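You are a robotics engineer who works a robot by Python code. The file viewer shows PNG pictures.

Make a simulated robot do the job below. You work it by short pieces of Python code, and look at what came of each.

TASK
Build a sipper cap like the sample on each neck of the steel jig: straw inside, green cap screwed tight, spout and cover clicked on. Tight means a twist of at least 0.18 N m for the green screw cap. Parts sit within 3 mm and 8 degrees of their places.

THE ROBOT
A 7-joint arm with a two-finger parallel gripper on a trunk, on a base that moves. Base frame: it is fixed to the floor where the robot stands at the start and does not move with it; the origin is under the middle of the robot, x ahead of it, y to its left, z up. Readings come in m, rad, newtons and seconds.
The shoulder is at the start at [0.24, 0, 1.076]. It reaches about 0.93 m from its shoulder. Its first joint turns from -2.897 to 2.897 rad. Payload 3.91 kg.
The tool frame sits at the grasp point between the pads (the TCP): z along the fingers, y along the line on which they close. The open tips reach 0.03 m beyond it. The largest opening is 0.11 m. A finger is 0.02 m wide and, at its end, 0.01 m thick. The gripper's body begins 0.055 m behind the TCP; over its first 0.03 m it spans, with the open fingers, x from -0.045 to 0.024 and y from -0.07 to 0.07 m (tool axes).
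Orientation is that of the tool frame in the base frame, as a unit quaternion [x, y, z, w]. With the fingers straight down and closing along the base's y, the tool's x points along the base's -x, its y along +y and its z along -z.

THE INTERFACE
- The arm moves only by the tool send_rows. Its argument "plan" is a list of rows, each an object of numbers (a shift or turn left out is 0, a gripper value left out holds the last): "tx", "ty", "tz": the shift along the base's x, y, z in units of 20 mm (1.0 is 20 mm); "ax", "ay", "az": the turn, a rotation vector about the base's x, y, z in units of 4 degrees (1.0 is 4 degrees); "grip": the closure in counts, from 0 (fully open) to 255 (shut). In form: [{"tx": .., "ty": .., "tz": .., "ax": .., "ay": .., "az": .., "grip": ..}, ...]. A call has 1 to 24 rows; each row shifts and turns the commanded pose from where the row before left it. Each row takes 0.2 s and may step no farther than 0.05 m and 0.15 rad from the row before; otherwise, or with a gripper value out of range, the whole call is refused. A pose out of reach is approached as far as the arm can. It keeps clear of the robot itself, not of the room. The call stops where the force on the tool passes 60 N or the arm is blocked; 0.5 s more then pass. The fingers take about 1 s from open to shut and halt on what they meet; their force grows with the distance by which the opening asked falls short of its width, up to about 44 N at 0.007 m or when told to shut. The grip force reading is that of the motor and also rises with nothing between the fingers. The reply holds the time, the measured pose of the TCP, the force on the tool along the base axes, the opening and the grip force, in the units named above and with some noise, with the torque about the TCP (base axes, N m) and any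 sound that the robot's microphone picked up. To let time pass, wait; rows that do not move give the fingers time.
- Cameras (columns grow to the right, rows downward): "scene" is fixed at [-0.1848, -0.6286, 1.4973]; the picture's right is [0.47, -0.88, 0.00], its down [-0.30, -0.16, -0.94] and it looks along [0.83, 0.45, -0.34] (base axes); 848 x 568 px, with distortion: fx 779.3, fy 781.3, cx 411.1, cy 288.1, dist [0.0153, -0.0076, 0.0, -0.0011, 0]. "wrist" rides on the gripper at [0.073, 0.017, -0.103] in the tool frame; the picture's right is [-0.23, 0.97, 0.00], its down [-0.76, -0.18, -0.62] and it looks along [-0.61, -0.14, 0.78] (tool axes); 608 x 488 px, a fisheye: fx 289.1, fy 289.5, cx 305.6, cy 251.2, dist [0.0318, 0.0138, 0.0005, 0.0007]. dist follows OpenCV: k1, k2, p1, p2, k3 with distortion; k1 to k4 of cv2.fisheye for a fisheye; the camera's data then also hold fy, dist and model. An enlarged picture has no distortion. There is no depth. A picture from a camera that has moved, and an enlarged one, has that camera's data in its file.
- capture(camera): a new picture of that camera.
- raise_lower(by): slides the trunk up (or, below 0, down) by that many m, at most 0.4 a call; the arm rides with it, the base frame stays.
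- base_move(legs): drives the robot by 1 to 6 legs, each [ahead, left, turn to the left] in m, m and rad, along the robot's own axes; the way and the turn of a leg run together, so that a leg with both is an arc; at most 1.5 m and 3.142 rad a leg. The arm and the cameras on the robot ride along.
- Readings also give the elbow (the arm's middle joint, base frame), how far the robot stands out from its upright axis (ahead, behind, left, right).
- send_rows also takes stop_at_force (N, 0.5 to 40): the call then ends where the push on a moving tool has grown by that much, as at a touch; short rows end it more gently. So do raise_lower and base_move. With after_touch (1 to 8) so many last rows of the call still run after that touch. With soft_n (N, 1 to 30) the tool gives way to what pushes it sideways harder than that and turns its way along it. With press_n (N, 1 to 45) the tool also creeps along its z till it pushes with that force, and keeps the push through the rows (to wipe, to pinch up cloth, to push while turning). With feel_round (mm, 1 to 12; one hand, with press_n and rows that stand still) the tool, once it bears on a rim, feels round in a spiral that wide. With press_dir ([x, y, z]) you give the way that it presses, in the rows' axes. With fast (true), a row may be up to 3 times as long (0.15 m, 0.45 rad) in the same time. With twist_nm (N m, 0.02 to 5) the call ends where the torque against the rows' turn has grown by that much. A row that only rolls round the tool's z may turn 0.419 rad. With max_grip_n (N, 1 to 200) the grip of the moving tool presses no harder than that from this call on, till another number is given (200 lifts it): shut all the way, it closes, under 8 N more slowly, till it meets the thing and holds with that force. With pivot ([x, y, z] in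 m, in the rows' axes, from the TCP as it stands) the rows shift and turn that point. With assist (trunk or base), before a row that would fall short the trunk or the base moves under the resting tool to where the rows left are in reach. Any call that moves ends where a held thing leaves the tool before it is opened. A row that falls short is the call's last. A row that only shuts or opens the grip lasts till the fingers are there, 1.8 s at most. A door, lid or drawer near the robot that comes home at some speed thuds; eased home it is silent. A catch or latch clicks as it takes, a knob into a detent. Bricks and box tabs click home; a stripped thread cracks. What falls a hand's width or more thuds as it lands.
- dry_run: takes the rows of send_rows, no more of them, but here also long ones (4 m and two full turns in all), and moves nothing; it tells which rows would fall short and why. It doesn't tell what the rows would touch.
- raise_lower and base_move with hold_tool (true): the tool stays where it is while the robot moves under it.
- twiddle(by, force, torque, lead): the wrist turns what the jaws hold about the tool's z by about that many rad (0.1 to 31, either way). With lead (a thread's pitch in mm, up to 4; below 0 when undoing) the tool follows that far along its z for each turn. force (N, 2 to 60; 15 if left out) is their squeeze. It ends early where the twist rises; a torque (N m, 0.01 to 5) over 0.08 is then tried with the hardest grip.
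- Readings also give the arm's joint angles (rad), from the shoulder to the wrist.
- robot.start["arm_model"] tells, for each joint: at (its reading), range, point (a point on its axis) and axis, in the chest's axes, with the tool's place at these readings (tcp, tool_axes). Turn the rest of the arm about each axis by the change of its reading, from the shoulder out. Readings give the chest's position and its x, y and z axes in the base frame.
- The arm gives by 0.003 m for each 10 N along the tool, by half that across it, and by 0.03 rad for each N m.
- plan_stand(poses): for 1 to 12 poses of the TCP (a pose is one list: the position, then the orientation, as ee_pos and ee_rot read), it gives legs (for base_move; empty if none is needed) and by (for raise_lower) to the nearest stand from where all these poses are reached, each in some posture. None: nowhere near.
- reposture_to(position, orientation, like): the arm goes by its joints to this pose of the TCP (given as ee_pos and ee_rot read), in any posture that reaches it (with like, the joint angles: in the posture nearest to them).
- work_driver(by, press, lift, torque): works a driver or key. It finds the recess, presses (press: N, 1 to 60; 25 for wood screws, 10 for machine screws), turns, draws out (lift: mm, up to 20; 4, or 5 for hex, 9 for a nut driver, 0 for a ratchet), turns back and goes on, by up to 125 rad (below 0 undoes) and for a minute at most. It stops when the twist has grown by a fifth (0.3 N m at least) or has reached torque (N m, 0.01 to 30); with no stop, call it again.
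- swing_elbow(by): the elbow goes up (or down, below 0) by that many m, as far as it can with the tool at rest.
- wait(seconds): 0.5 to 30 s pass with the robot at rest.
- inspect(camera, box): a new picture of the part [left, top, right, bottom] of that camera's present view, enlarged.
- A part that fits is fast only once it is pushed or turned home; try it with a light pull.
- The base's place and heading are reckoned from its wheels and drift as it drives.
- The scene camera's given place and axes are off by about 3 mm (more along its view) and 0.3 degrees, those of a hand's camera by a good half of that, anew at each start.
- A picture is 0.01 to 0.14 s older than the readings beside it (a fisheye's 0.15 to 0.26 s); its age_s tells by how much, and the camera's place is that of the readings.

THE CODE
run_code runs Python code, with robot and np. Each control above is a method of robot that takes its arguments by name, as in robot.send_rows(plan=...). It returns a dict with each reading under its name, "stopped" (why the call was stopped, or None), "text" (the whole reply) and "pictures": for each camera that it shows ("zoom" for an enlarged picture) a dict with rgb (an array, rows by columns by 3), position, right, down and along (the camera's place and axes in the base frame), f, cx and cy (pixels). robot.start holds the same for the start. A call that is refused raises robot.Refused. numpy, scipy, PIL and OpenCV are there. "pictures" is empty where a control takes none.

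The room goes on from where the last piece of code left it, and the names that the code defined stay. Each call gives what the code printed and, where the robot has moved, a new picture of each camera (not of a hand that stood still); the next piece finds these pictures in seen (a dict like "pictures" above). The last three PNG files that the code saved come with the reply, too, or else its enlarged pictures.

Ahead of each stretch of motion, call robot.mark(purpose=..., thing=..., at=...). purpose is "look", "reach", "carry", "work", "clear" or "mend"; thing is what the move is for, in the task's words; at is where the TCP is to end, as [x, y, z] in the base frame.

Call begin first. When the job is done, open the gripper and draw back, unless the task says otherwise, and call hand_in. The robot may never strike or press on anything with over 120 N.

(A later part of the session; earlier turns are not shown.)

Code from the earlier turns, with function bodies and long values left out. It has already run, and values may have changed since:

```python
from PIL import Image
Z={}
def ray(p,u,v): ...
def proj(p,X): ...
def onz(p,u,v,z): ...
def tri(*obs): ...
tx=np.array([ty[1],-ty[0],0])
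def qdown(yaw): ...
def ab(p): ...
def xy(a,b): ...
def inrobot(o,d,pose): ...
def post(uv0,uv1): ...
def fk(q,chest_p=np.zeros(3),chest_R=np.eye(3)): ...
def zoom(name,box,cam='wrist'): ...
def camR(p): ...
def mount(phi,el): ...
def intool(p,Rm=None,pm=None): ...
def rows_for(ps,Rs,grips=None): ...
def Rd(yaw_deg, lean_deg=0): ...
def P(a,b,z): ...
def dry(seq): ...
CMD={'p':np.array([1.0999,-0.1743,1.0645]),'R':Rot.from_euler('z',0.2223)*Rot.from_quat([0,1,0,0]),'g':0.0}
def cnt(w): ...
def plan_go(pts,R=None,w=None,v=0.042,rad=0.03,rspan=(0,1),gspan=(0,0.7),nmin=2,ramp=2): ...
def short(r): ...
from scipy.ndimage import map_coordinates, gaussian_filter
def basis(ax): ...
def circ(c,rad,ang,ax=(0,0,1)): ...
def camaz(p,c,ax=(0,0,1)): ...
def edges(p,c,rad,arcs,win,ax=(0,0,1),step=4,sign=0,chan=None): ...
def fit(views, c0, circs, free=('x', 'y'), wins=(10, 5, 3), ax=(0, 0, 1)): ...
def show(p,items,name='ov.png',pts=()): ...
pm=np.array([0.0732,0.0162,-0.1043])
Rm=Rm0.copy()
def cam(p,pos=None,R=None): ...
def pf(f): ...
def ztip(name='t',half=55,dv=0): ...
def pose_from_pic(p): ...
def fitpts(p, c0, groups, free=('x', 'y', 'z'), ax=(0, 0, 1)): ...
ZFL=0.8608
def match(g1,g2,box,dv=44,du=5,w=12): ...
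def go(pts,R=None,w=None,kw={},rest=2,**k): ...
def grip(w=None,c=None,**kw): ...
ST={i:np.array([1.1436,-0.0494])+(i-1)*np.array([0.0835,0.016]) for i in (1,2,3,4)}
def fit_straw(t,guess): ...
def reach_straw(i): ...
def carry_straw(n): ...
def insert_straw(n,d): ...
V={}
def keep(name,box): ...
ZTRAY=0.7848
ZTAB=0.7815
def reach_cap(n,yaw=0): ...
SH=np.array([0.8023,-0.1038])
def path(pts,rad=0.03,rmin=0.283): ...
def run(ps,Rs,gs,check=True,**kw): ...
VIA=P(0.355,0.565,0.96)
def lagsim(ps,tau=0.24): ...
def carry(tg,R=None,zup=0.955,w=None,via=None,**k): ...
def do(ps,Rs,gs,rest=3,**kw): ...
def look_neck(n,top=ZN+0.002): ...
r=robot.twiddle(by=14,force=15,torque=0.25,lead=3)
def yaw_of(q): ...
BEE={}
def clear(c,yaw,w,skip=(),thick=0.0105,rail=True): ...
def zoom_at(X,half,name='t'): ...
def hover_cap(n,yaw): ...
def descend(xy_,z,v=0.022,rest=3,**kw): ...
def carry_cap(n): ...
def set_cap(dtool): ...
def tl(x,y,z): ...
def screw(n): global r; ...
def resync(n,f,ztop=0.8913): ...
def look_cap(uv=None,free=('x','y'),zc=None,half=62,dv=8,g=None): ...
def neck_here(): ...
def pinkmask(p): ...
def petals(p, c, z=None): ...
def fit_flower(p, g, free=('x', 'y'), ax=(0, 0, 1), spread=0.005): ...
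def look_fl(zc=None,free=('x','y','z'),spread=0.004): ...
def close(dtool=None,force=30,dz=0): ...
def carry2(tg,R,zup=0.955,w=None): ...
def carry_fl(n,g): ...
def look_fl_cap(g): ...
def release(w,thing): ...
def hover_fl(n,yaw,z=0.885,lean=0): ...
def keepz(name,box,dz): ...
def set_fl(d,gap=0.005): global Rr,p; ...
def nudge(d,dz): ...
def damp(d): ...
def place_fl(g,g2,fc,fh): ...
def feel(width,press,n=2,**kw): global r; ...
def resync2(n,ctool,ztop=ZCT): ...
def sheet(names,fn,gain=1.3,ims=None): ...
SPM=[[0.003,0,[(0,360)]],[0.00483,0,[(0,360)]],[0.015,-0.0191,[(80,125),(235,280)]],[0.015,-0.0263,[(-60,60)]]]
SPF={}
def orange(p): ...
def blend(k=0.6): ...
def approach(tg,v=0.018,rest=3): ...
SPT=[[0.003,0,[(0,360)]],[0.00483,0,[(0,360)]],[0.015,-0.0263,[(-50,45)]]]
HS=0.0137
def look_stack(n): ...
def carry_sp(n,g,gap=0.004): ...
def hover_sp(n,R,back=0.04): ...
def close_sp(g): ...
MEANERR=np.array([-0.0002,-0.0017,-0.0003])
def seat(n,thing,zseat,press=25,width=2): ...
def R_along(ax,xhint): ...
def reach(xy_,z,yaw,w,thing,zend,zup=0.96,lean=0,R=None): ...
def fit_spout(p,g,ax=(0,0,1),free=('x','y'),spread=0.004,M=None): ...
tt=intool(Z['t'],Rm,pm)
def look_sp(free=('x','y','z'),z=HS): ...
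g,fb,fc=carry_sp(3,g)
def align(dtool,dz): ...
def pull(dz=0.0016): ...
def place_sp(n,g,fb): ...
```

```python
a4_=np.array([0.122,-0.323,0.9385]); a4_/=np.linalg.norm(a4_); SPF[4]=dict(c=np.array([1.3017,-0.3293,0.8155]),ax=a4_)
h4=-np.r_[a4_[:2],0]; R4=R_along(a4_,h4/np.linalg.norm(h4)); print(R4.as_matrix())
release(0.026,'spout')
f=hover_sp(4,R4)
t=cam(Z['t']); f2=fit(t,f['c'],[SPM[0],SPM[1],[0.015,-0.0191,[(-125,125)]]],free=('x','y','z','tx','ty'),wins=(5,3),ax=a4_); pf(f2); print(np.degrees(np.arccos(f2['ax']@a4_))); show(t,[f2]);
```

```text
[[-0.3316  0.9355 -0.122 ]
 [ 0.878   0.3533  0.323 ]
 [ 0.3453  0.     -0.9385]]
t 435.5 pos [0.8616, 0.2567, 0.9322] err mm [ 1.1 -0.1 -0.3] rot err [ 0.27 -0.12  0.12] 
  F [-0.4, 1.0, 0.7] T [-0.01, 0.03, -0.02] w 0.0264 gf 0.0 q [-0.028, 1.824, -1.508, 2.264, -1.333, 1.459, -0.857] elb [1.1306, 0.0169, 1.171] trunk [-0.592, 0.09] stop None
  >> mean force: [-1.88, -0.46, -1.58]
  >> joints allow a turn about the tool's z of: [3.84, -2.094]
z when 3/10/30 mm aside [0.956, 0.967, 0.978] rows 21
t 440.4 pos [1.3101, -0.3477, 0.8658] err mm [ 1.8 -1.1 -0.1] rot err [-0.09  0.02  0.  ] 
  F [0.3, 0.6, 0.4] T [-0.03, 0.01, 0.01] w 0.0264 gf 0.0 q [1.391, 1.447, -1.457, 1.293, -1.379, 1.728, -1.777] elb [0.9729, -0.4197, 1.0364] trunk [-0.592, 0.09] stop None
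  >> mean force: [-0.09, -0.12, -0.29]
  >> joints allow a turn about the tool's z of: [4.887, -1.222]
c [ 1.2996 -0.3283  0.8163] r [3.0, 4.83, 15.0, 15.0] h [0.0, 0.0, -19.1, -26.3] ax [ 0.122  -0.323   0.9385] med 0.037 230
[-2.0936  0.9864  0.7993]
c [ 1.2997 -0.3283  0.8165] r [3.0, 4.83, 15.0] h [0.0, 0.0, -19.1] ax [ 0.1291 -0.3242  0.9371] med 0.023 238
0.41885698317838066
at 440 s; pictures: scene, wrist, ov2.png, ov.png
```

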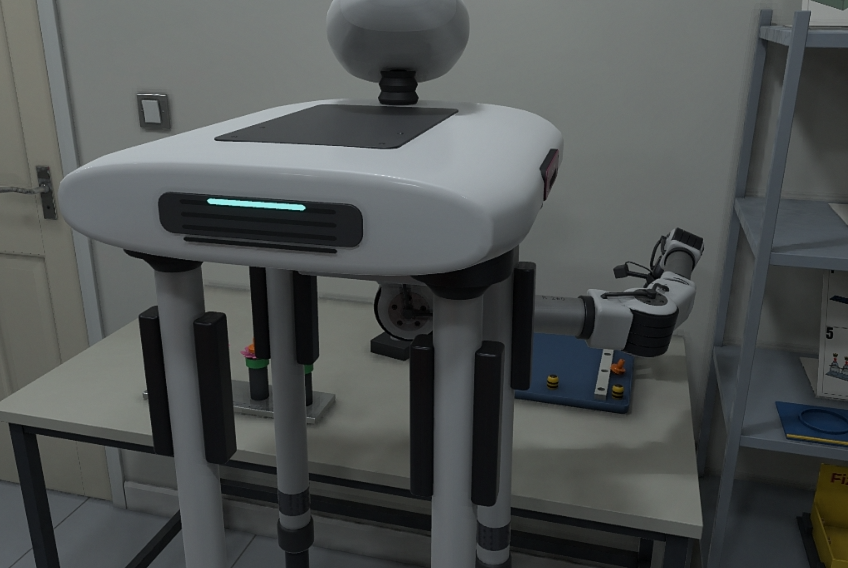

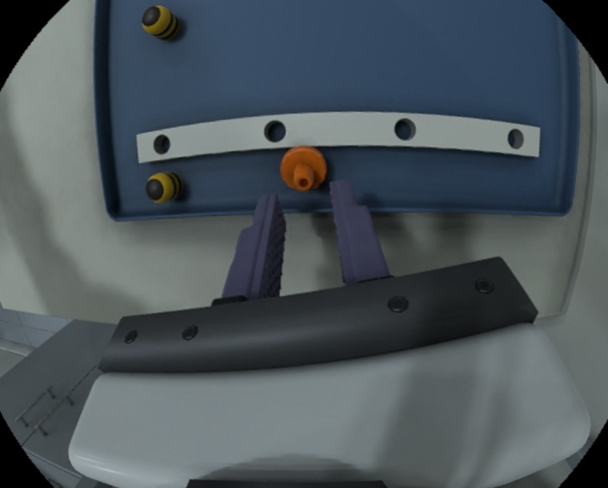

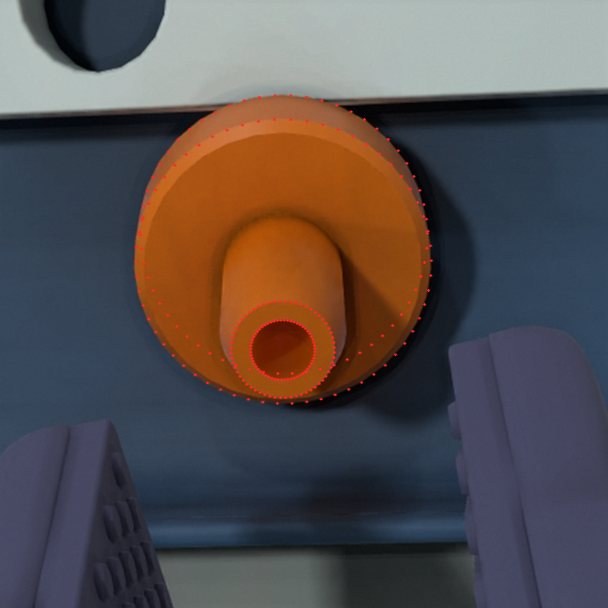

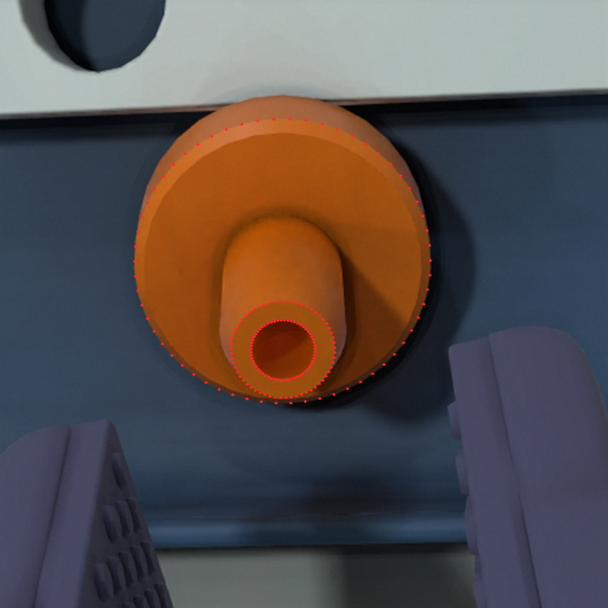

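```python
keep('s4_bee3',[130,153,198,221]); keep('s4_bee1',[128,0,196,60])
approach(f2['c']+blend(0.3)+a4_*(HS+0.0010))
g=look_sp(z=0.0145)
if np.hypot(*g['c'][:2])<0.0035 and g['med']<0.06:
    g=close_sp(g)
    if 0.008<r['gripper_width']<0.013 and g['med']<0.06: g,fb,fc=carry_sp(4,g)
```

```text
t 441.9 pos [1.3032, -0.3322, 0.8305] err mm [1.1 0.6 0.1] rot err [-0.09  0.02  0.  ] 
  F [-0.5, 0.2, 0.4] T [0.0, -0.02, -0.04] w 0.0264 gf 0.0 q [1.412, 1.395, -1.496, 1.351, -1.414, 1.674, -1.754] elb [0.9647, -0.4204, 1.0161] trunk [-0.592, 0.09] stop None
  >> mean force: [0.18, 0.25, -0.17]
  >> joints allow a turn about the tool's z of: [5.236, -1.222]
c [-0.0003  0.0005  0.0145] r [3.0, 4.83, 15.0] h [0.0, 0.0, -26.3] ax [ 0.  0. -1.] med 0.02 199
t 442.9 pos [1.3032, -0.3322, 0.8304] err mm [1.1 0.6 0. ] rot err [-0.09  0.02  0.  ] 
  F [-0.7, -0.1, 0.1] T [0.01, 0.01, -0.04] w 0.0102 gf 43.9 q [1.412, 1.395, -1.496, 1.351, -1.414, 1.674, -1.754] elb [0.9647, -0.4204, 1.0161] trunk [-0.592, 0.09] stop None
  >> mean force: [-0.3, -0.24, 0.06]
  >> joints allow a turn about the tool's z of: [5.236, -1.222]
c [-0.0004  0.0001  0.0137] r [3.0, 4.83, 15.0] h [0.0, 0.0, -26.3] ax [ 0.  0. -1.] med 0.039 186
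t 448.1 pos [0.8792, 0.167, 0.942] err mm [ 0.7 -1.6  1.7] rot err [ 0.    0.   -0.01] 
  F [0.2, 1.2, 0.0] T [-0.01, 0.01, 0.02] w 0.0102 gf 44.0 q [0.244, 1.878, -1.41, 2.512, -1.258, 1.414, -0.871] elb [1.1452, -0.0735, 1.1893] trunk [-0.592, 0.09] stop None
  >> mean force: [0.04, 0.15, -0.16]
  >> joints allow a turn about the tool's z of: [3.84, -2.269]
c [-0.0003  0.0001  0.0136] r [3.0, 4.83, 15.0] h [0.0, 0.0, -26.3] ax [ 0.  0. -1.] med 0.055 190
c [0.0005 0.0004 0.049 ] r [17.4] h [97.3] ax [0. 0. 1.] med 0.028 35
c [0.0006 0.0004 0.049 ] r [21.8] h [27.6] ax [0. 0. 1.] med 0.064 13
at 448 s; pictures: scene, wrist, ov2.png, ov.png
```

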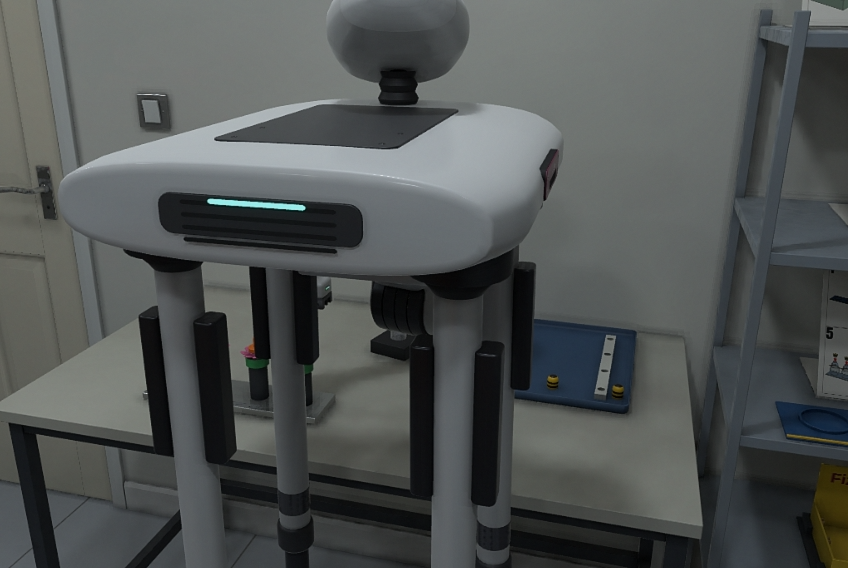

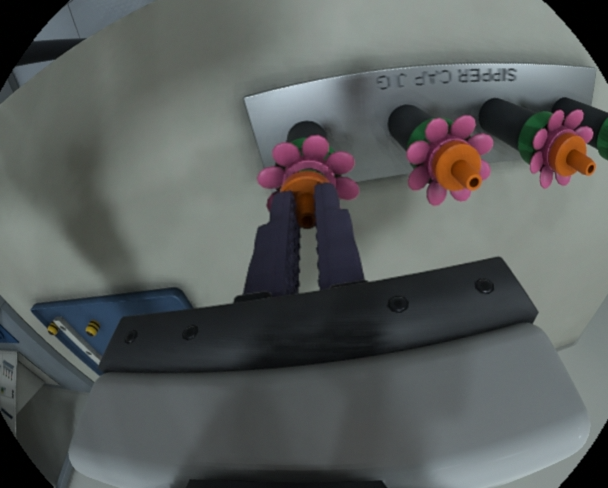

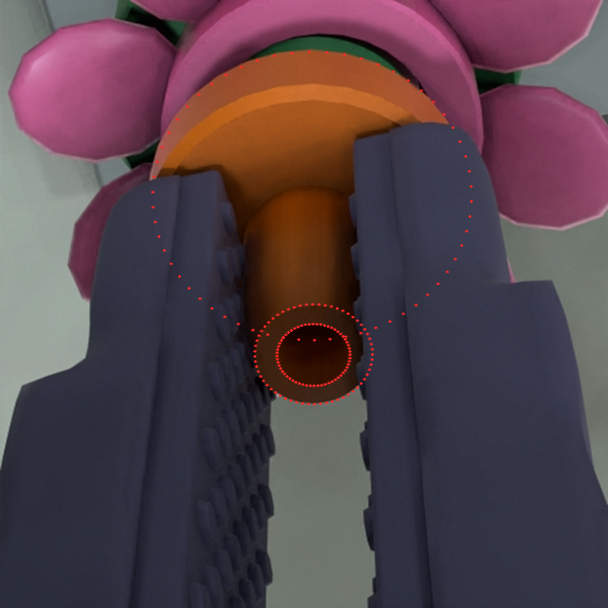

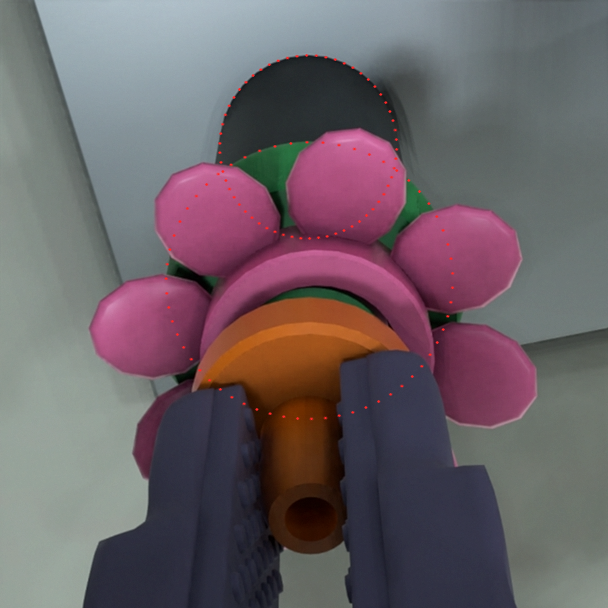

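```python
fb['c'][0]-=0.0004
ok=place_sp(4,g,fb)
s=zoom('bee_side',[535,368,575,395],'scene')
sheet(['s4_bee3','f4_bee4'],'s1.png'); Image.fromarray(np.clip(s['rgb']*1.6,0,255).astype(np.uint8)).save('s2.png')
```

```text
nudge [0.1951 0.3183]
t 448.8 pos [0.8795, 0.1686, 0.9379] err mm [ 1.3 -0.3  0.1] rot err [-0.01  0.11 -0.01] 
  F [0.4, -0.3, 0.1] T [-0.02, 0.01, 0.03] w 0.0102 gf 44.3 q [0.243, 1.876, -1.421, 2.513, -1.267, 1.408, -0.869] elb [1.1451, -0.074, 1.1911] trunk [-0.592, 0.09] stop None
  >> mean force: [0.17, 0.39, 0.11]
  >> joints allow a turn about the tool's z of: [3.84, -2.269]
c [0.0007 0.0005 0.0465] r [17.4] h [97.3] ax [0. 0. 1.] med 0.026 35
c [0.0009 0.0009 0.0465] r [21.8] h [27.6] ax [0. 0. 1.] med 0.174 16
left [1.0193 0.4084]
t 451.2 pos [0.8782, 0.1682, 0.9294] err mm [ 0.  -0.7 -8.4] rot err [ 0.3  -0.66  0.11] 
  F [-2.5, -1.4, 2.2] T [0.03, 0.0, 0.03] w 0.0102 gf 43.6 q [0.229, 1.878, -1.447, 2.522, -1.3, 1.4, -0.852] elb [1.1427, -0.0707, 1.192] trunk [-0.592, 0.09] stop stopped in row 2: it sank and bears again, or is held from two sides; the commanded pose is now the measured one
  >> mean force: [-0.67, -0.16, 6.8]
  >> joints allow a turn about the tool's z of: [3.84, -2.094]
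  >> the tool went since the first touch: [-0.001, 0.0001, -0.0008]
  >> heard: snap
  >> stopped in row 2: it sank and bears again, or is held from two sides; the commanded pose is now the measured one
sank 8.5 snapped True
c [-0.0003 -0.      0.0134] r [3.0, 4.83, 15.0] h [0.0, 0.0, -26.3] ax [ 0.  0. -1.] med 0.06 192
c [ 0.0016 -0.      0.0381] r [17.4] h [97.3] ax [0. 0. 1.] med 0.038 34
c [ 0.0008 -0.0001  0.0381] r [21.8] h [27.6] ax [0. 0. 1.] med 0.048 15
tilt [ 0.2318 -0.6875  0.0917]
[0.8799 0.169  0.9308]
t 452.5 pos [0.8782, 0.1682, 0.9294] err mm [-1.7 -0.8 -2.8] rot err [0.06 0.14 0.02] 
  F [-3.6, 0.3, -3.0] T [0.04, -0.02, 0.0] w 0.0102 gf 43.6 q [0.229, 1.878, -1.447, 2.522, -1.299, 1.4, -0.852] elb [1.1427, -0.0707, 1.192] trunk [-0.592, 0.09] stop None
  >> mean force: [-3.09, -0.54, -3.43]
  >> joints allow a turn about the tool's z of: [3.84, -2.094]
pull -3.43
at 453 s; pictures: scene, wrist, ov.png, s1.png, s2.png
```

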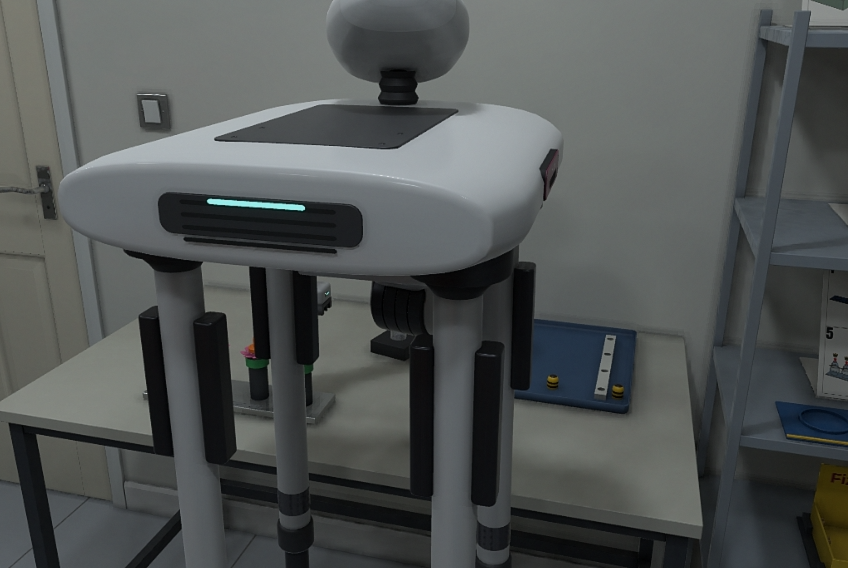

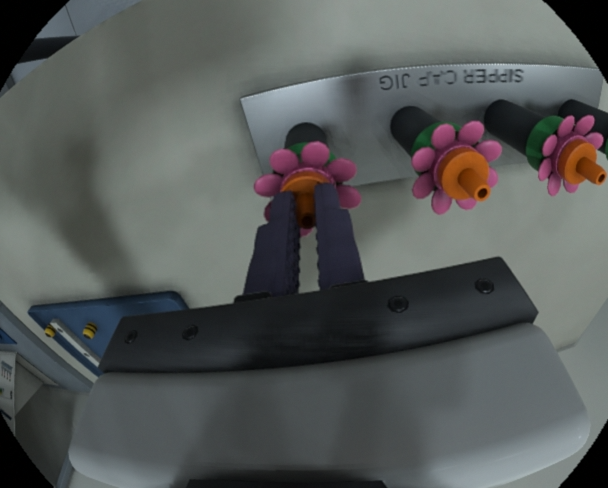

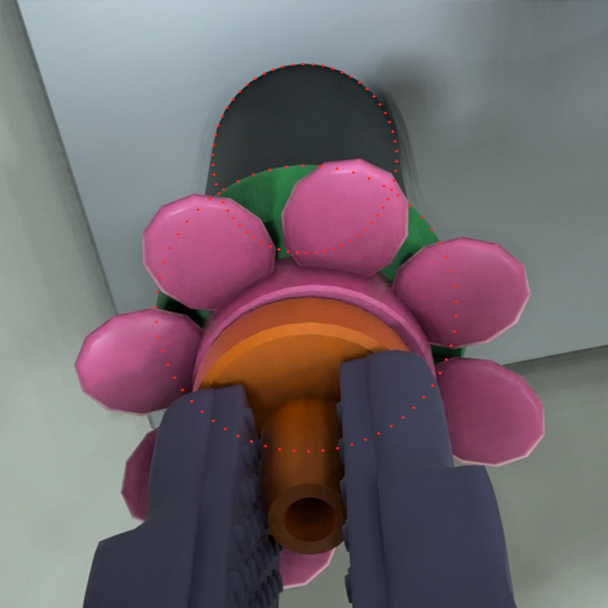

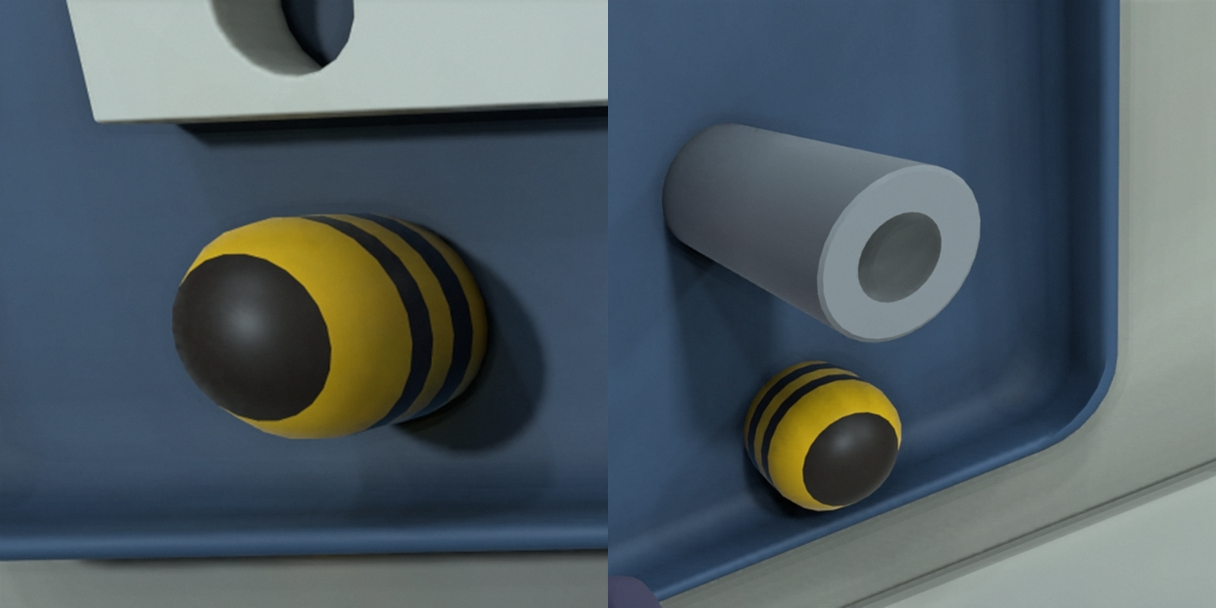

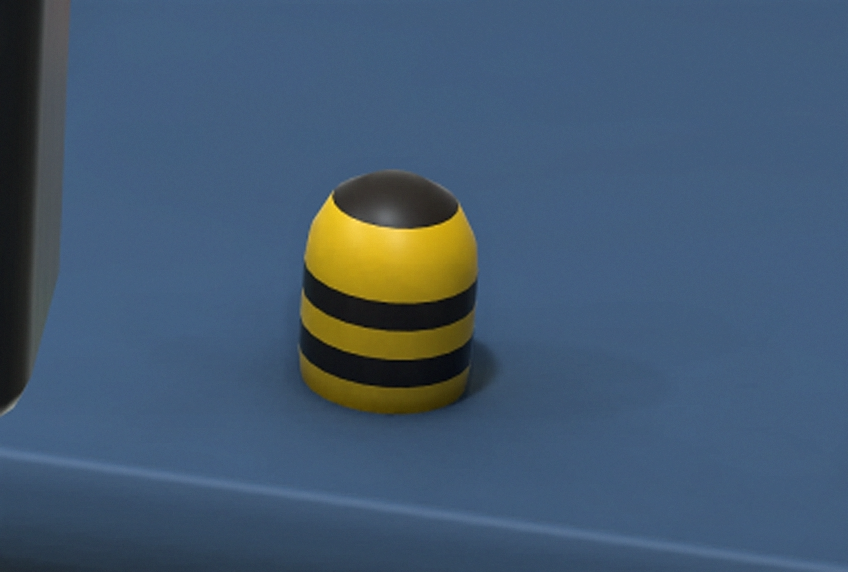

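```python
s=Z['bee_side']
fb_=fit(s,onz(s,385,375,ZTRAY),[[0.0103,0,[(-70,70)]],[0.0108,0.0035,[(-70,70)],dict(sign=1,chan=(1,1,0))],[0.0108,0.0072,[(-70,70)],dict(sign=-1,chan=(1,1,0))],[0.0108,0.011,[(-70,70)],dict(sign=1,chan=(1,1,0))],[0.0108,0.0145,[(-70,70)],dict(sign=-1,chan=(1,1,0))],[0.0076,0.0238,[(-90,90)],dict(sign=1,chan=(1,1,0))]],free=('x','y','h1','h2','h3','h4','h5','r5','r3'),wins=(9,5,3)); pf(fb_); show(s,[fb_],'s2.png')
HB=fb_['cs'][5][1]; RB=fb_['cs'][5][0]; H4=fb_['cs'][4][1]; H2=fb_['cs'][2][1]
YB=dict(sign=1,chan=(1,1,-1)); BY=dict(sign=-1,chan=(1,1,-1))
BEM=[[RB,HB,[(-140,140)],YB],[0.0108,H4,[(-50,50)],BY],[0.0108,H2,[(-45,45)],BY]]
def fit_bee(p,g,ax=(0,0,1),free=('x','y'),spread=0.005,M=None):
    ax=np.array(ax,float); ax/=np.linalg.norm(ax); u,v,_=basis(ax); rgb=p['rgb'].astype(float)+2
    ym=gaussian_filter((rgb[...,0]>2.2*rgb[...,2]).astype(float),1.0); az=camaz(p,g,ax); A=az+np.radians(np.arange(-120,121,8)); sc=[]
    for dx in np.arange(-spread,spread+1e-6,0.0005):
        for dy in np.arange(-spread,spread+1e-6,0.0005):
            c=np.array(g)+u*dx+v*dy; s_=0
            for rad,sg in ((RB-0.0007,-1),(RB+0.0007,1),(RB-0.003,-0.5)):
                q=proj(p,circ(c+ax*HB,rad,A,ax)); s_+=sg*map_coordinates(ym,[q[:,1],q[:,0]],order=1,mode='nearest').mean()
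            sc.append((s_,tuple(c)))
    c=np.array(max(sc)[1]); M=BEM if M is None else M
    f=fit(p,c,M[:1],free=('x','y'),wins=(10,5),ax=ax)
    return fit(p,f['c'],M,free=free,wins=(6,4,3),ax=ax)
ims=[]
for n,nm,g0 in [(3,'s4_bee3',BEE[3]),(3,'s2_bee3',BEE[3]),(4,'f4_bee4',onz(V['f4_bee4'],242,458,ZTRAY+HB)[:2]),(1,'c4_bee',BEE[1])]:
    f=fit_bee(V[nm],np.r_[g0,ZTRAY],free=('x','y','r0','r1','h1')); print(n,nm,end=' '); pf(f); print(ab(f['c'])); ims.append(show(V[nm],[f],None))
    if n==4: BEE[4]=f['c'][:2]
sheet(None,'s1.png',ims=ims)
print('holder',ab(onz(V['f4_bee4'],292,257,ZFL-0.002)),'edge',ab(onz(V['f4_bee4'],420,540,ZTAB)),'rim',ab(onz(V['f4_bee4'],300,512,ZTAB+0.017)))
```

```text
c [ 1.1727 -0.2158  0.7848] r [10.3, 10.8, 10.8, 10.91, 10.8, 7.9] h [0.0, 4.0, 7.98, 12.07, 15.98, 25.05] ax [0. 0. 1.] med 0.034 219
3 s4_bee3 c [ 1.1951 -0.346   0.7848] r [7.9, 10.99, 10.8] h [25.05, 16.22, 7.98] ax [0. 0. 1.] med 0.051 117
[0.3796 0.1222 0.7848]
3 s2_bee3 c [ 1.1983 -0.3456  0.7848] r [7.84, 10.95, 10.8] h [25.05, 16.15, 7.98] ax [0. 0. 1.] med 0.031 108
[0.3828 0.1218 0.7848]
4 f4_bee4 c [1.4374 0.0121 0.7848] r [7.87, 10.91, 10.8] h [25.05, 16.1, 7.98] ax [0. 0. 1.] med 0.036 117
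[0.6949 0.418  0.7848]
1 c4_bee c [ 1.1772 -0.2207  0.7848] r [7.86, 11.02, 10.8] h [25.05, 18.91, 7.98] ax [0. 0. 1.] med 0.047 117
[0.3897 0.2483 0.7848]
holder [0.65   0.4129 0.8588] edge [0.7425 0.4568 0.7815] rim [0.7154 0.4296 0.7985]
at 453 s; pictures: s2.png, s1.png
```

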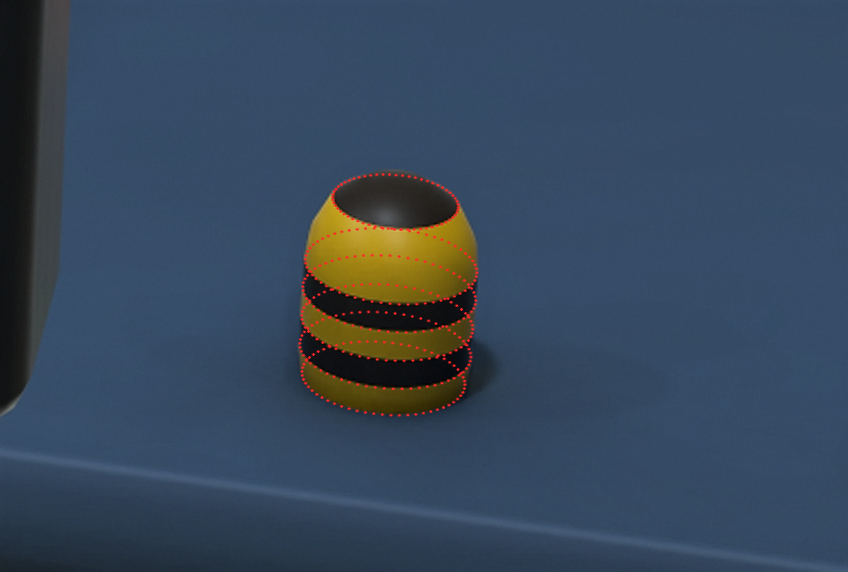

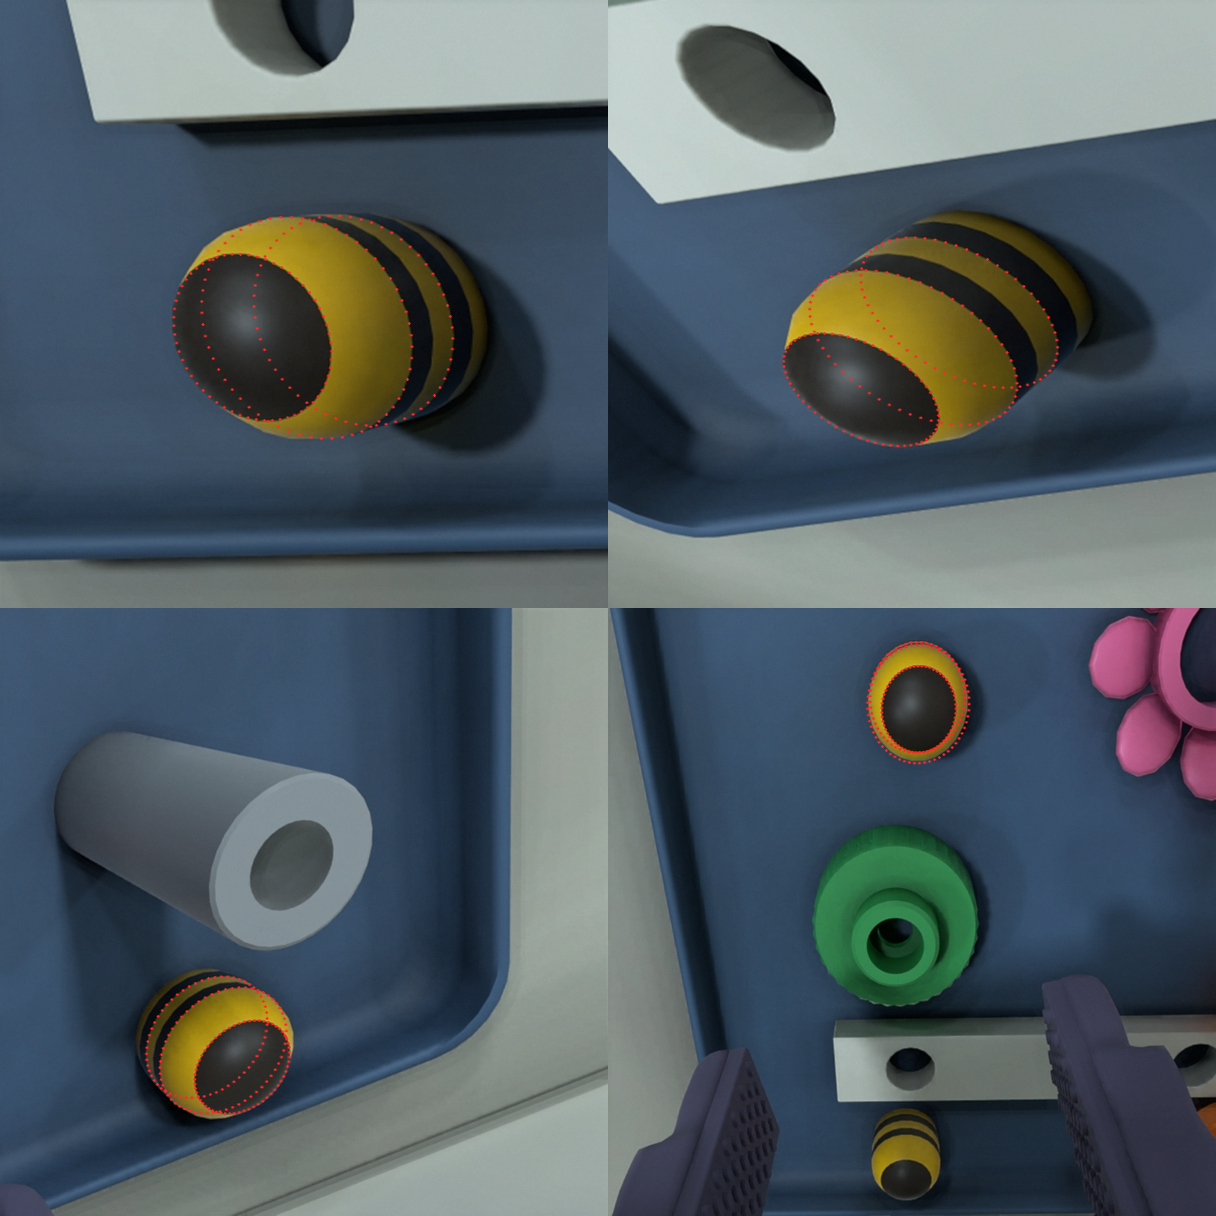

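```python
RB=0.00787; HB=0.025
BEM=[[RB,HB,[(-140,140)],YB],[0.0109,0.016,[(-50,50)],BY],[0.0108,0.008,[(-45,45)],BY]]
BEE[1]=np.array([1.1778,-0.2206]); BEE[3]=np.array([1.1975,-0.3456])
L=np.radians(12); axL=np.cos(L)*np.array([0,0,1.])-np.sin(L)*tx; RL=R_along(axL,-tx); print(RL.as_matrix())
def bee_tcp(base,R):
    up=-R.apply([0,0,1]); c=np.array(base)+[0,0,0.011]   # tool axis meets the cover's axis 11 mm up
    tip=c-up*((0.011-(0.004+0.010*np.hypot(*up[:2])*0.6))/up[2]); return tip+up*0.0315
def hover_bee(n,R,z):
    tg=bee_tcp(np.r_[BEE[n],ZTRAY],R)
    reach(tg[:2],z,0,0.034,'bee cover',tg[2],zup=0.99,R=R)
    t=zoom_at(np.r_[BEE[n],ZTRAY+0.014],38)
    f=fit_bee(t,np.r_[BEE[n],ZTRAY]); pf(f); print((f['c'][:2]-BEE[n])*1000)
    f2=fit(t,f['c'],BEM,free=('x','y','z'),wins=(4,3)); pf(f2); show(t,[f2],'ov2.png')
    return f,f2
print(bee_tcp(np.r_[BEE[4],ZTRAY],RL),ab(bee_tcp(np.r_[BEE[4],ZTRAY],RL)))
release(0.026,'spout')
f,f2=hover_bee(4,RL,0.905)
```

```text
[[-0.954  -0.2207  0.2028]
 [-0.2159  0.9753  0.0459]
 [-0.2079  0.     -0.9781]]
[1.4322 0.0109 0.8209] [0.6896 0.418  0.8209]
t 453.7 pos [0.8782, 0.1682, 0.9294] err mm [-1.7 -0.8 -2.8] rot err [0.07 0.03 0.02] 
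  F [-0.5, 0.1, 0.0] T [-0.01, 0.02, 0.0] w 0.026 gf 0.1 q [0.227, 1.88, -1.447, 2.522, -1.3, 1.4, -0.85] elb [1.1427, -0.0707, 1.192] trunk [-0.592, 0.091] stop None
  >> mean force: [-0.22, -0.34, -0.17]
  >> joints allow a turn about the tool's z of: [3.84, -2.269]
z when 3/10/30 mm aside [0.956, 0.968, 0.979] rows 17
t 457.8 pos [1.4325, 0.0096, 0.9041] err mm [ 0.3 -1.3 -0.9] rot err [-0.08  0.21 -0.17] 
  F [-0.3, 0.4, 0.0] T [-0.01, 0.0, -0.01] w 0.034 gf 0.1 q [0.744, 1.59, -1.52, 1.389, -1.684, 1.461, -2.489] elb [1.1327, -0.2506, 1.0857] trunk [-0.592, 0.091] stop None
  >> mean force: [0.19, -0.28, 0.23]
  >> joints allow a turn about the tool's z of: [5.585, -0.524]
c [1.4378 0.0134 0.7848] r [7.87, 10.9, 10.8] h [25.0, 16.0, 8.0] ax [0. 0. 1.] med 0.049 117
[0.4359 1.3038]
c [1.4373 0.0134 0.7858] r [7.87, 10.9, 10.8] h [25.0, 16.0, 8.0] ax [0. 0. 1.] med 0.026 116
at 458 s; pictures: scene, wrist, ov2.png
```

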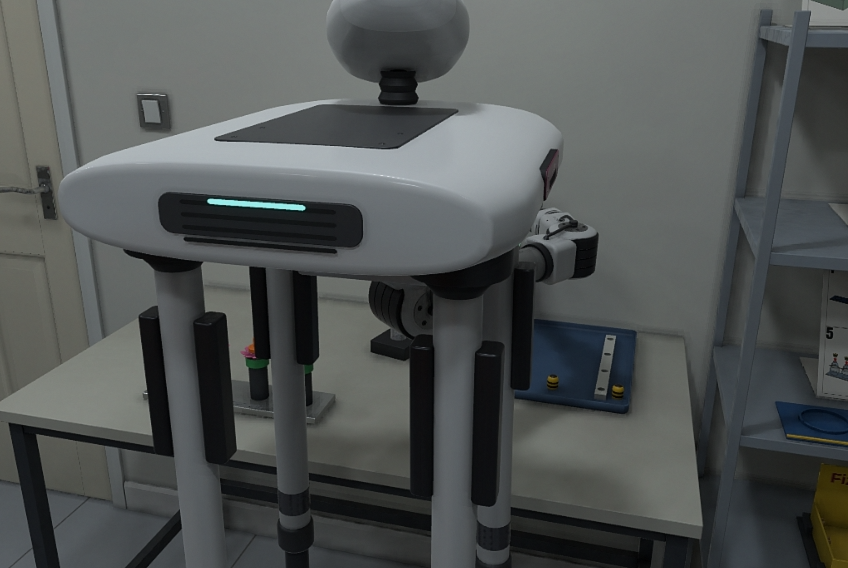

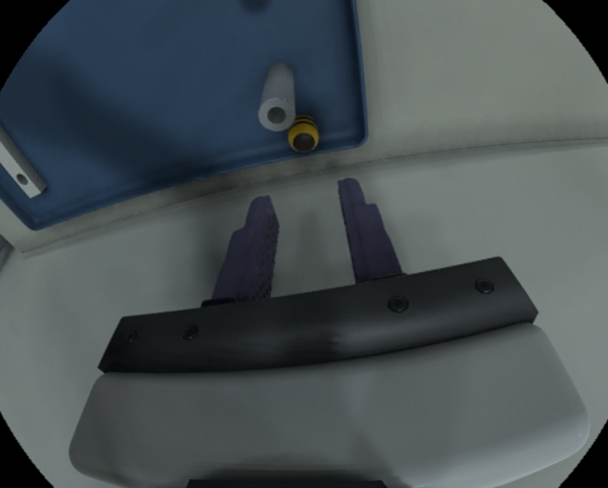

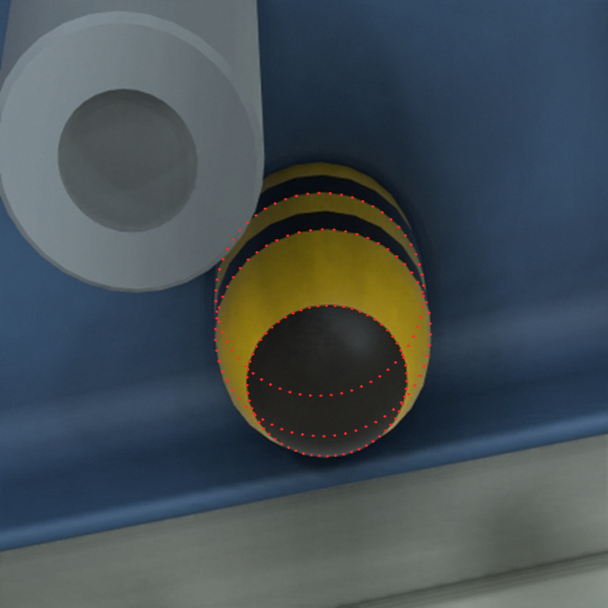

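```python
print(CMD)
print({k:r[k] for k in r if k not in('text','pictures')})
print(BEM,RB,HB,MEANERR,VIA,SH)
tg=bee_tcp(f2['c'],RL); print(tg)
w_=robot.capture(camera='wrist'); s_=robot.capture(camera='scene')
Image.fromarray(w_['pictures']['wrist']['rgb']).save('w.png'); Image.fromarray(s_['pictures']['scene']['rgb']).save('s.png')
t=zoom_at(np.r_[BEE[4],ZTRAY+0.014],38)
f=fit_bee(t,np.r_[BEE[4],ZTRAY]); pf(f)
f3=fit(t,f['c'],BEM,free=('x','y','z'),wins=(4,3)); pf(f3); show(t,[f3],'ov2.png')
```

```text
{'p': array([1.4322, 0.0109, 0.905 ]), 'R': Rotation.from_matrix(array([[-0.954 , -0.2207,  0.2028],
                            [-0.2159,  0.9753,  0.0459],
                            [-0.2079,  0.    , -0.9781]])), 'g': 0.0}
{'stopped': None, 't': 457.8, 'ee_pos': [1.4325, 0.0096, 0.9041], 'ee_rot': [-0.109, 0.989, 0.011, 0.102], 'wrist_force': [-0.3, 0.4, 0.0], 'mean force': [0.19, -0.28, 0.23], 'ft_torque': [-0.01, 0.0, -0.01], 'gripper_width': 0.034, 'grip_force': 0.1, 'joint angles': [0.744, 1.59, -1.52, 1.389, -1.684, 1.461, -2.489], 'elbow': [1.1327, -0.2506, 1.0857], "joints allow a turn about the tool's z of": [5.585, -0.524], 'trunk travel left (down, up)': [-0.592, 0.091], 'robot x, y, heading': [0.5717, -0.1587, 0.22], 'stands out': [0.911, 0.34, 0.34, 0.34], 'chest position': [0.7048, -0.126, 1.0764], 'chest axes': [[0.975, 0.2223, 0.0], [-0.2223, 0.975, 0.0], [0.0, 0.0, 1.0]]}
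[[0.00787, 0.025, [(-140, 140)], {'sign': 1, 'chan': (1, 1, -1)}], [0.0109, 0.016, [(-50, 50)], {'sign': -1, 'chan': (1, 1, -1)}], [0.0108, 0.008, [(-45, 45)], {'sign': -1, 'chan': (1, 1, -1)}]] 0.00787 0.025 [-0.0002 -0.0017 -0.0003] [1.0734 0.0805 0.96  ] [ 0.8023 -0.1038]
[1.4321 0.0122 0.8219]
c [1.4378 0.0134 0.7848] r [7.87, 10.9, 10.8] h [25.0, 16.0, 8.0] ax [0. 0. 1.] med 0.047 117
c [1.4373 0.0134 0.7858] r [7.87, 10.9, 10.8] h [25.0, 16.0, 8.0] ax [0. 0. 1.] med 0.027 116
at 458 s; pictures: w.png, s.png, ov2.png
```

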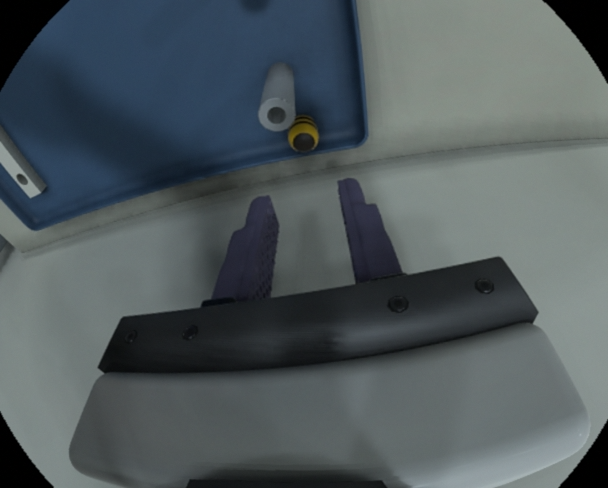

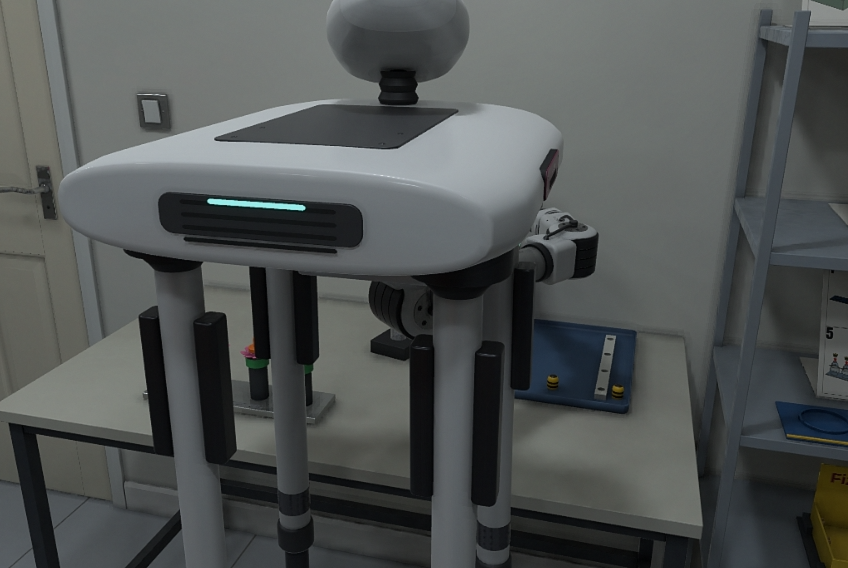

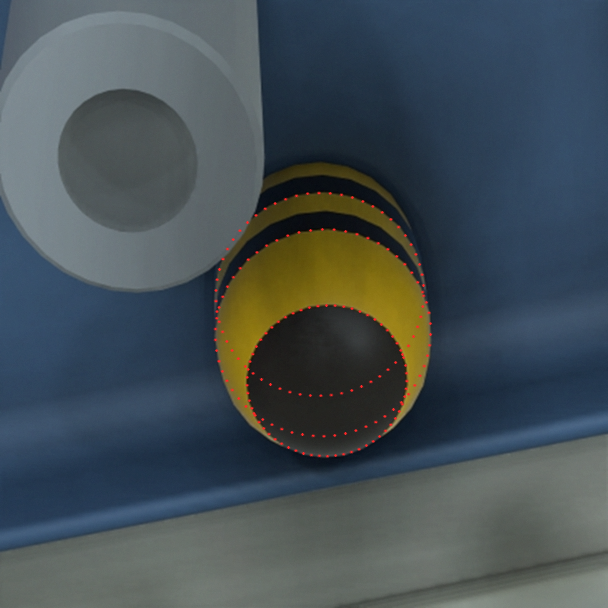

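```python
print(ST, ab(np.r_[ST[4][:2],0]) , ab(f3['c']))
tg=bee_tcp(f3['c'],RL)
for z in (0.859,0.84,0.82,0.80):
    print(z, RL.inv().apply(np.r_[ST[4][:2],z]-tg))
print(ab(tg), [ab(tg+RL.apply(v)) for v in ([-0.045,0,-0.055],[-0.045,0,-0.085],[-0.01,0,0.0315])])
```

```text
{1: array([ 1.1436, -0.0494]), 2: array([ 1.2271, -0.0334]), 3: array([ 1.3106, -0.0174]), 4: array([ 1.3941, -0.0014])} [0.6497 0.4143 0.    ] [0.6952 0.4192 0.7858]
0.859 [ 0.0315 -0.0049 -0.0447]
0.84 [ 0.0355 -0.0049 -0.0261]
0.82 [ 0.0396 -0.0049 -0.0065]
0.8 [ 0.0438 -0.0049  0.013 ]
[0.6898 0.4192 0.8219] [array([0.7224, 0.4192, 0.885 ]), array([0.7162, 0.4192, 0.9144]), array([0.7062, 0.4192, 0.7931])]
at 458 s; pictures: none, as the robot has not moved
```

```python
tg=bee_tcp(np.r_[f3['c'][:2],0.7858],RL); print(tg)
descend(tg[:2],tg[2]+0.0003,v=0.02)
t=ztip('t',55,0); tt=intool(Z['t'],Rm,pm)
upT=CMD['R'].inv().apply([0,0,1]); g=CMD['R'].inv().apply(f3['c']-CMD['p']); print(g,upT)
fb=fit_bee(tt,g,ax=upT); pf(fb)
fb2=fit(tt,fb['c'],BEM,free=('x','y','z'),wins=(4,3),ax=upT); pf(fb2); show(tt,[fb2],'ov2.png')
```

```text
[1.4321 0.0122 0.8219]
t 459.9 pos [1.4312, 0.01, 0.8213] err mm [-0.9 -2.2 -0.9] rot err [-0.08  0.21 -0.17] 
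  F [0.4, -0.5, 0.0] T [0.0, 0.0, -0.02] w 0.034 gf 0.1 q [0.742, 1.471, -1.597, 1.379, -1.791, 1.363, -2.48] elb [1.1308, -0.2493, 1.0424] trunk [-0.592, 0.091] stop None
  >> mean force: [0.08, -0.05, 0.13]
  >> joints allow a turn about the tool's z of: [5.934, -0.524]
[ 0.0023 -0.      0.0367] [-0.2079  0.     -0.9781]
c [0.0029 0.0002 0.0365] r [7.87, 10.9, 10.8] h [25.0, 16.0, 8.0] ax [-0.2079  0.     -0.9781] med 0.05 99
c [0.0025 0.0002 0.0372] r [7.87, 10.9, 10.8] h [25.0, 16.0, 8.0] ax [-0.2079  0.     -0.9781] med 0.027 100
at 460 s; pictures: scene, wrist, ov2.png
```

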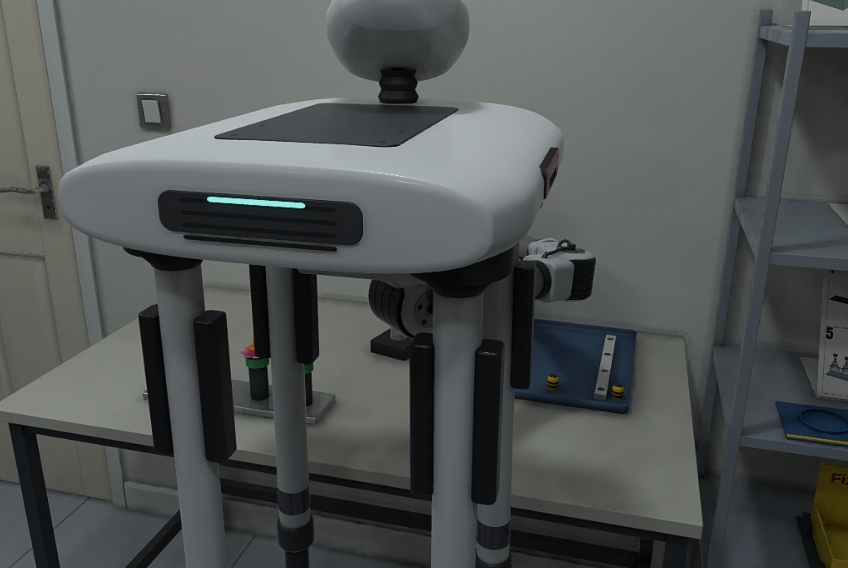

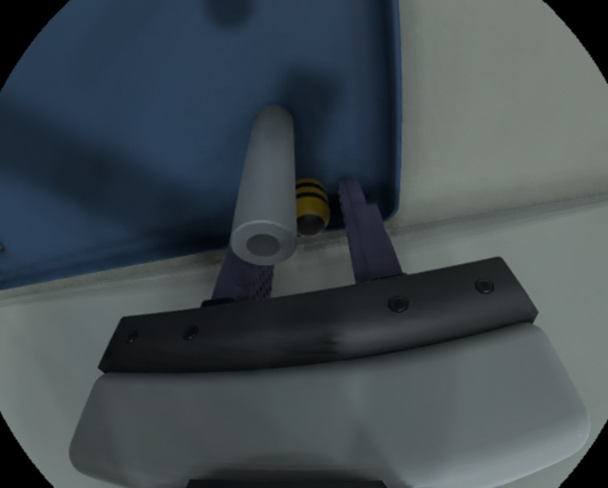

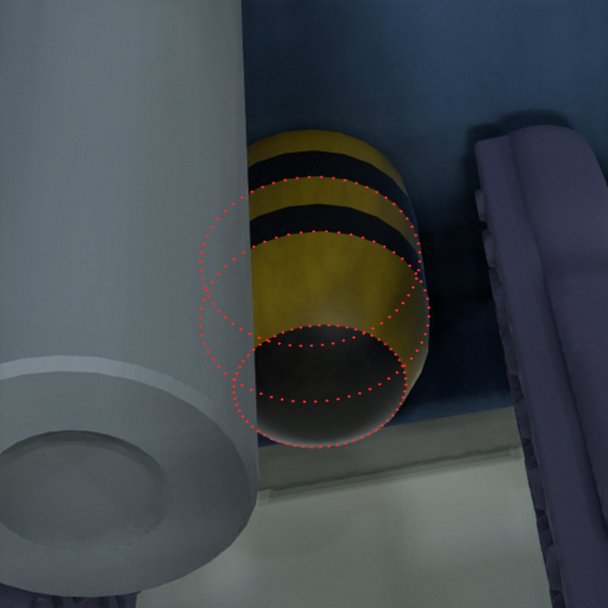

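```python
close(force=40)
t=ztip('t',55,0); tt=intool(Z['t'],Rm,pm)
fb3=fit(tt,fb2['c'],BEM,free=('x','y','z'),wins=(8,4,3),ax=upT); pf(fb3); show(tt,[fb3],'ov2.png')
```

```text
t 460.7 pos [1.4312, 0.01, 0.8213] err mm [-0.9 -2.2 -0.9] rot err [-0.08  0.21 -0.17] 
  F [-0.1, -0.4, 0.6] T [-0.01, -0.01, 0.0] w 0.02 gf 43.5 q [0.742, 1.471, -1.597, 1.379, -1.791, 1.363, -2.48] elb [1.1308, -0.2493, 1.0424] trunk [-0.592, 0.091] stop None
  >> mean force: [-0.04, -0.22, 0.08]
  >> joints allow a turn about the tool's z of: [5.934, -0.524]
c [0.0021 0.     0.038 ] r [7.87, 10.9, 10.8] h [25.0, 16.0, 8.0] ax [-0.2079  0.     -0.9781] med 0.056 112
at 461 s; pictures: scene, wrist, ov2.png
```

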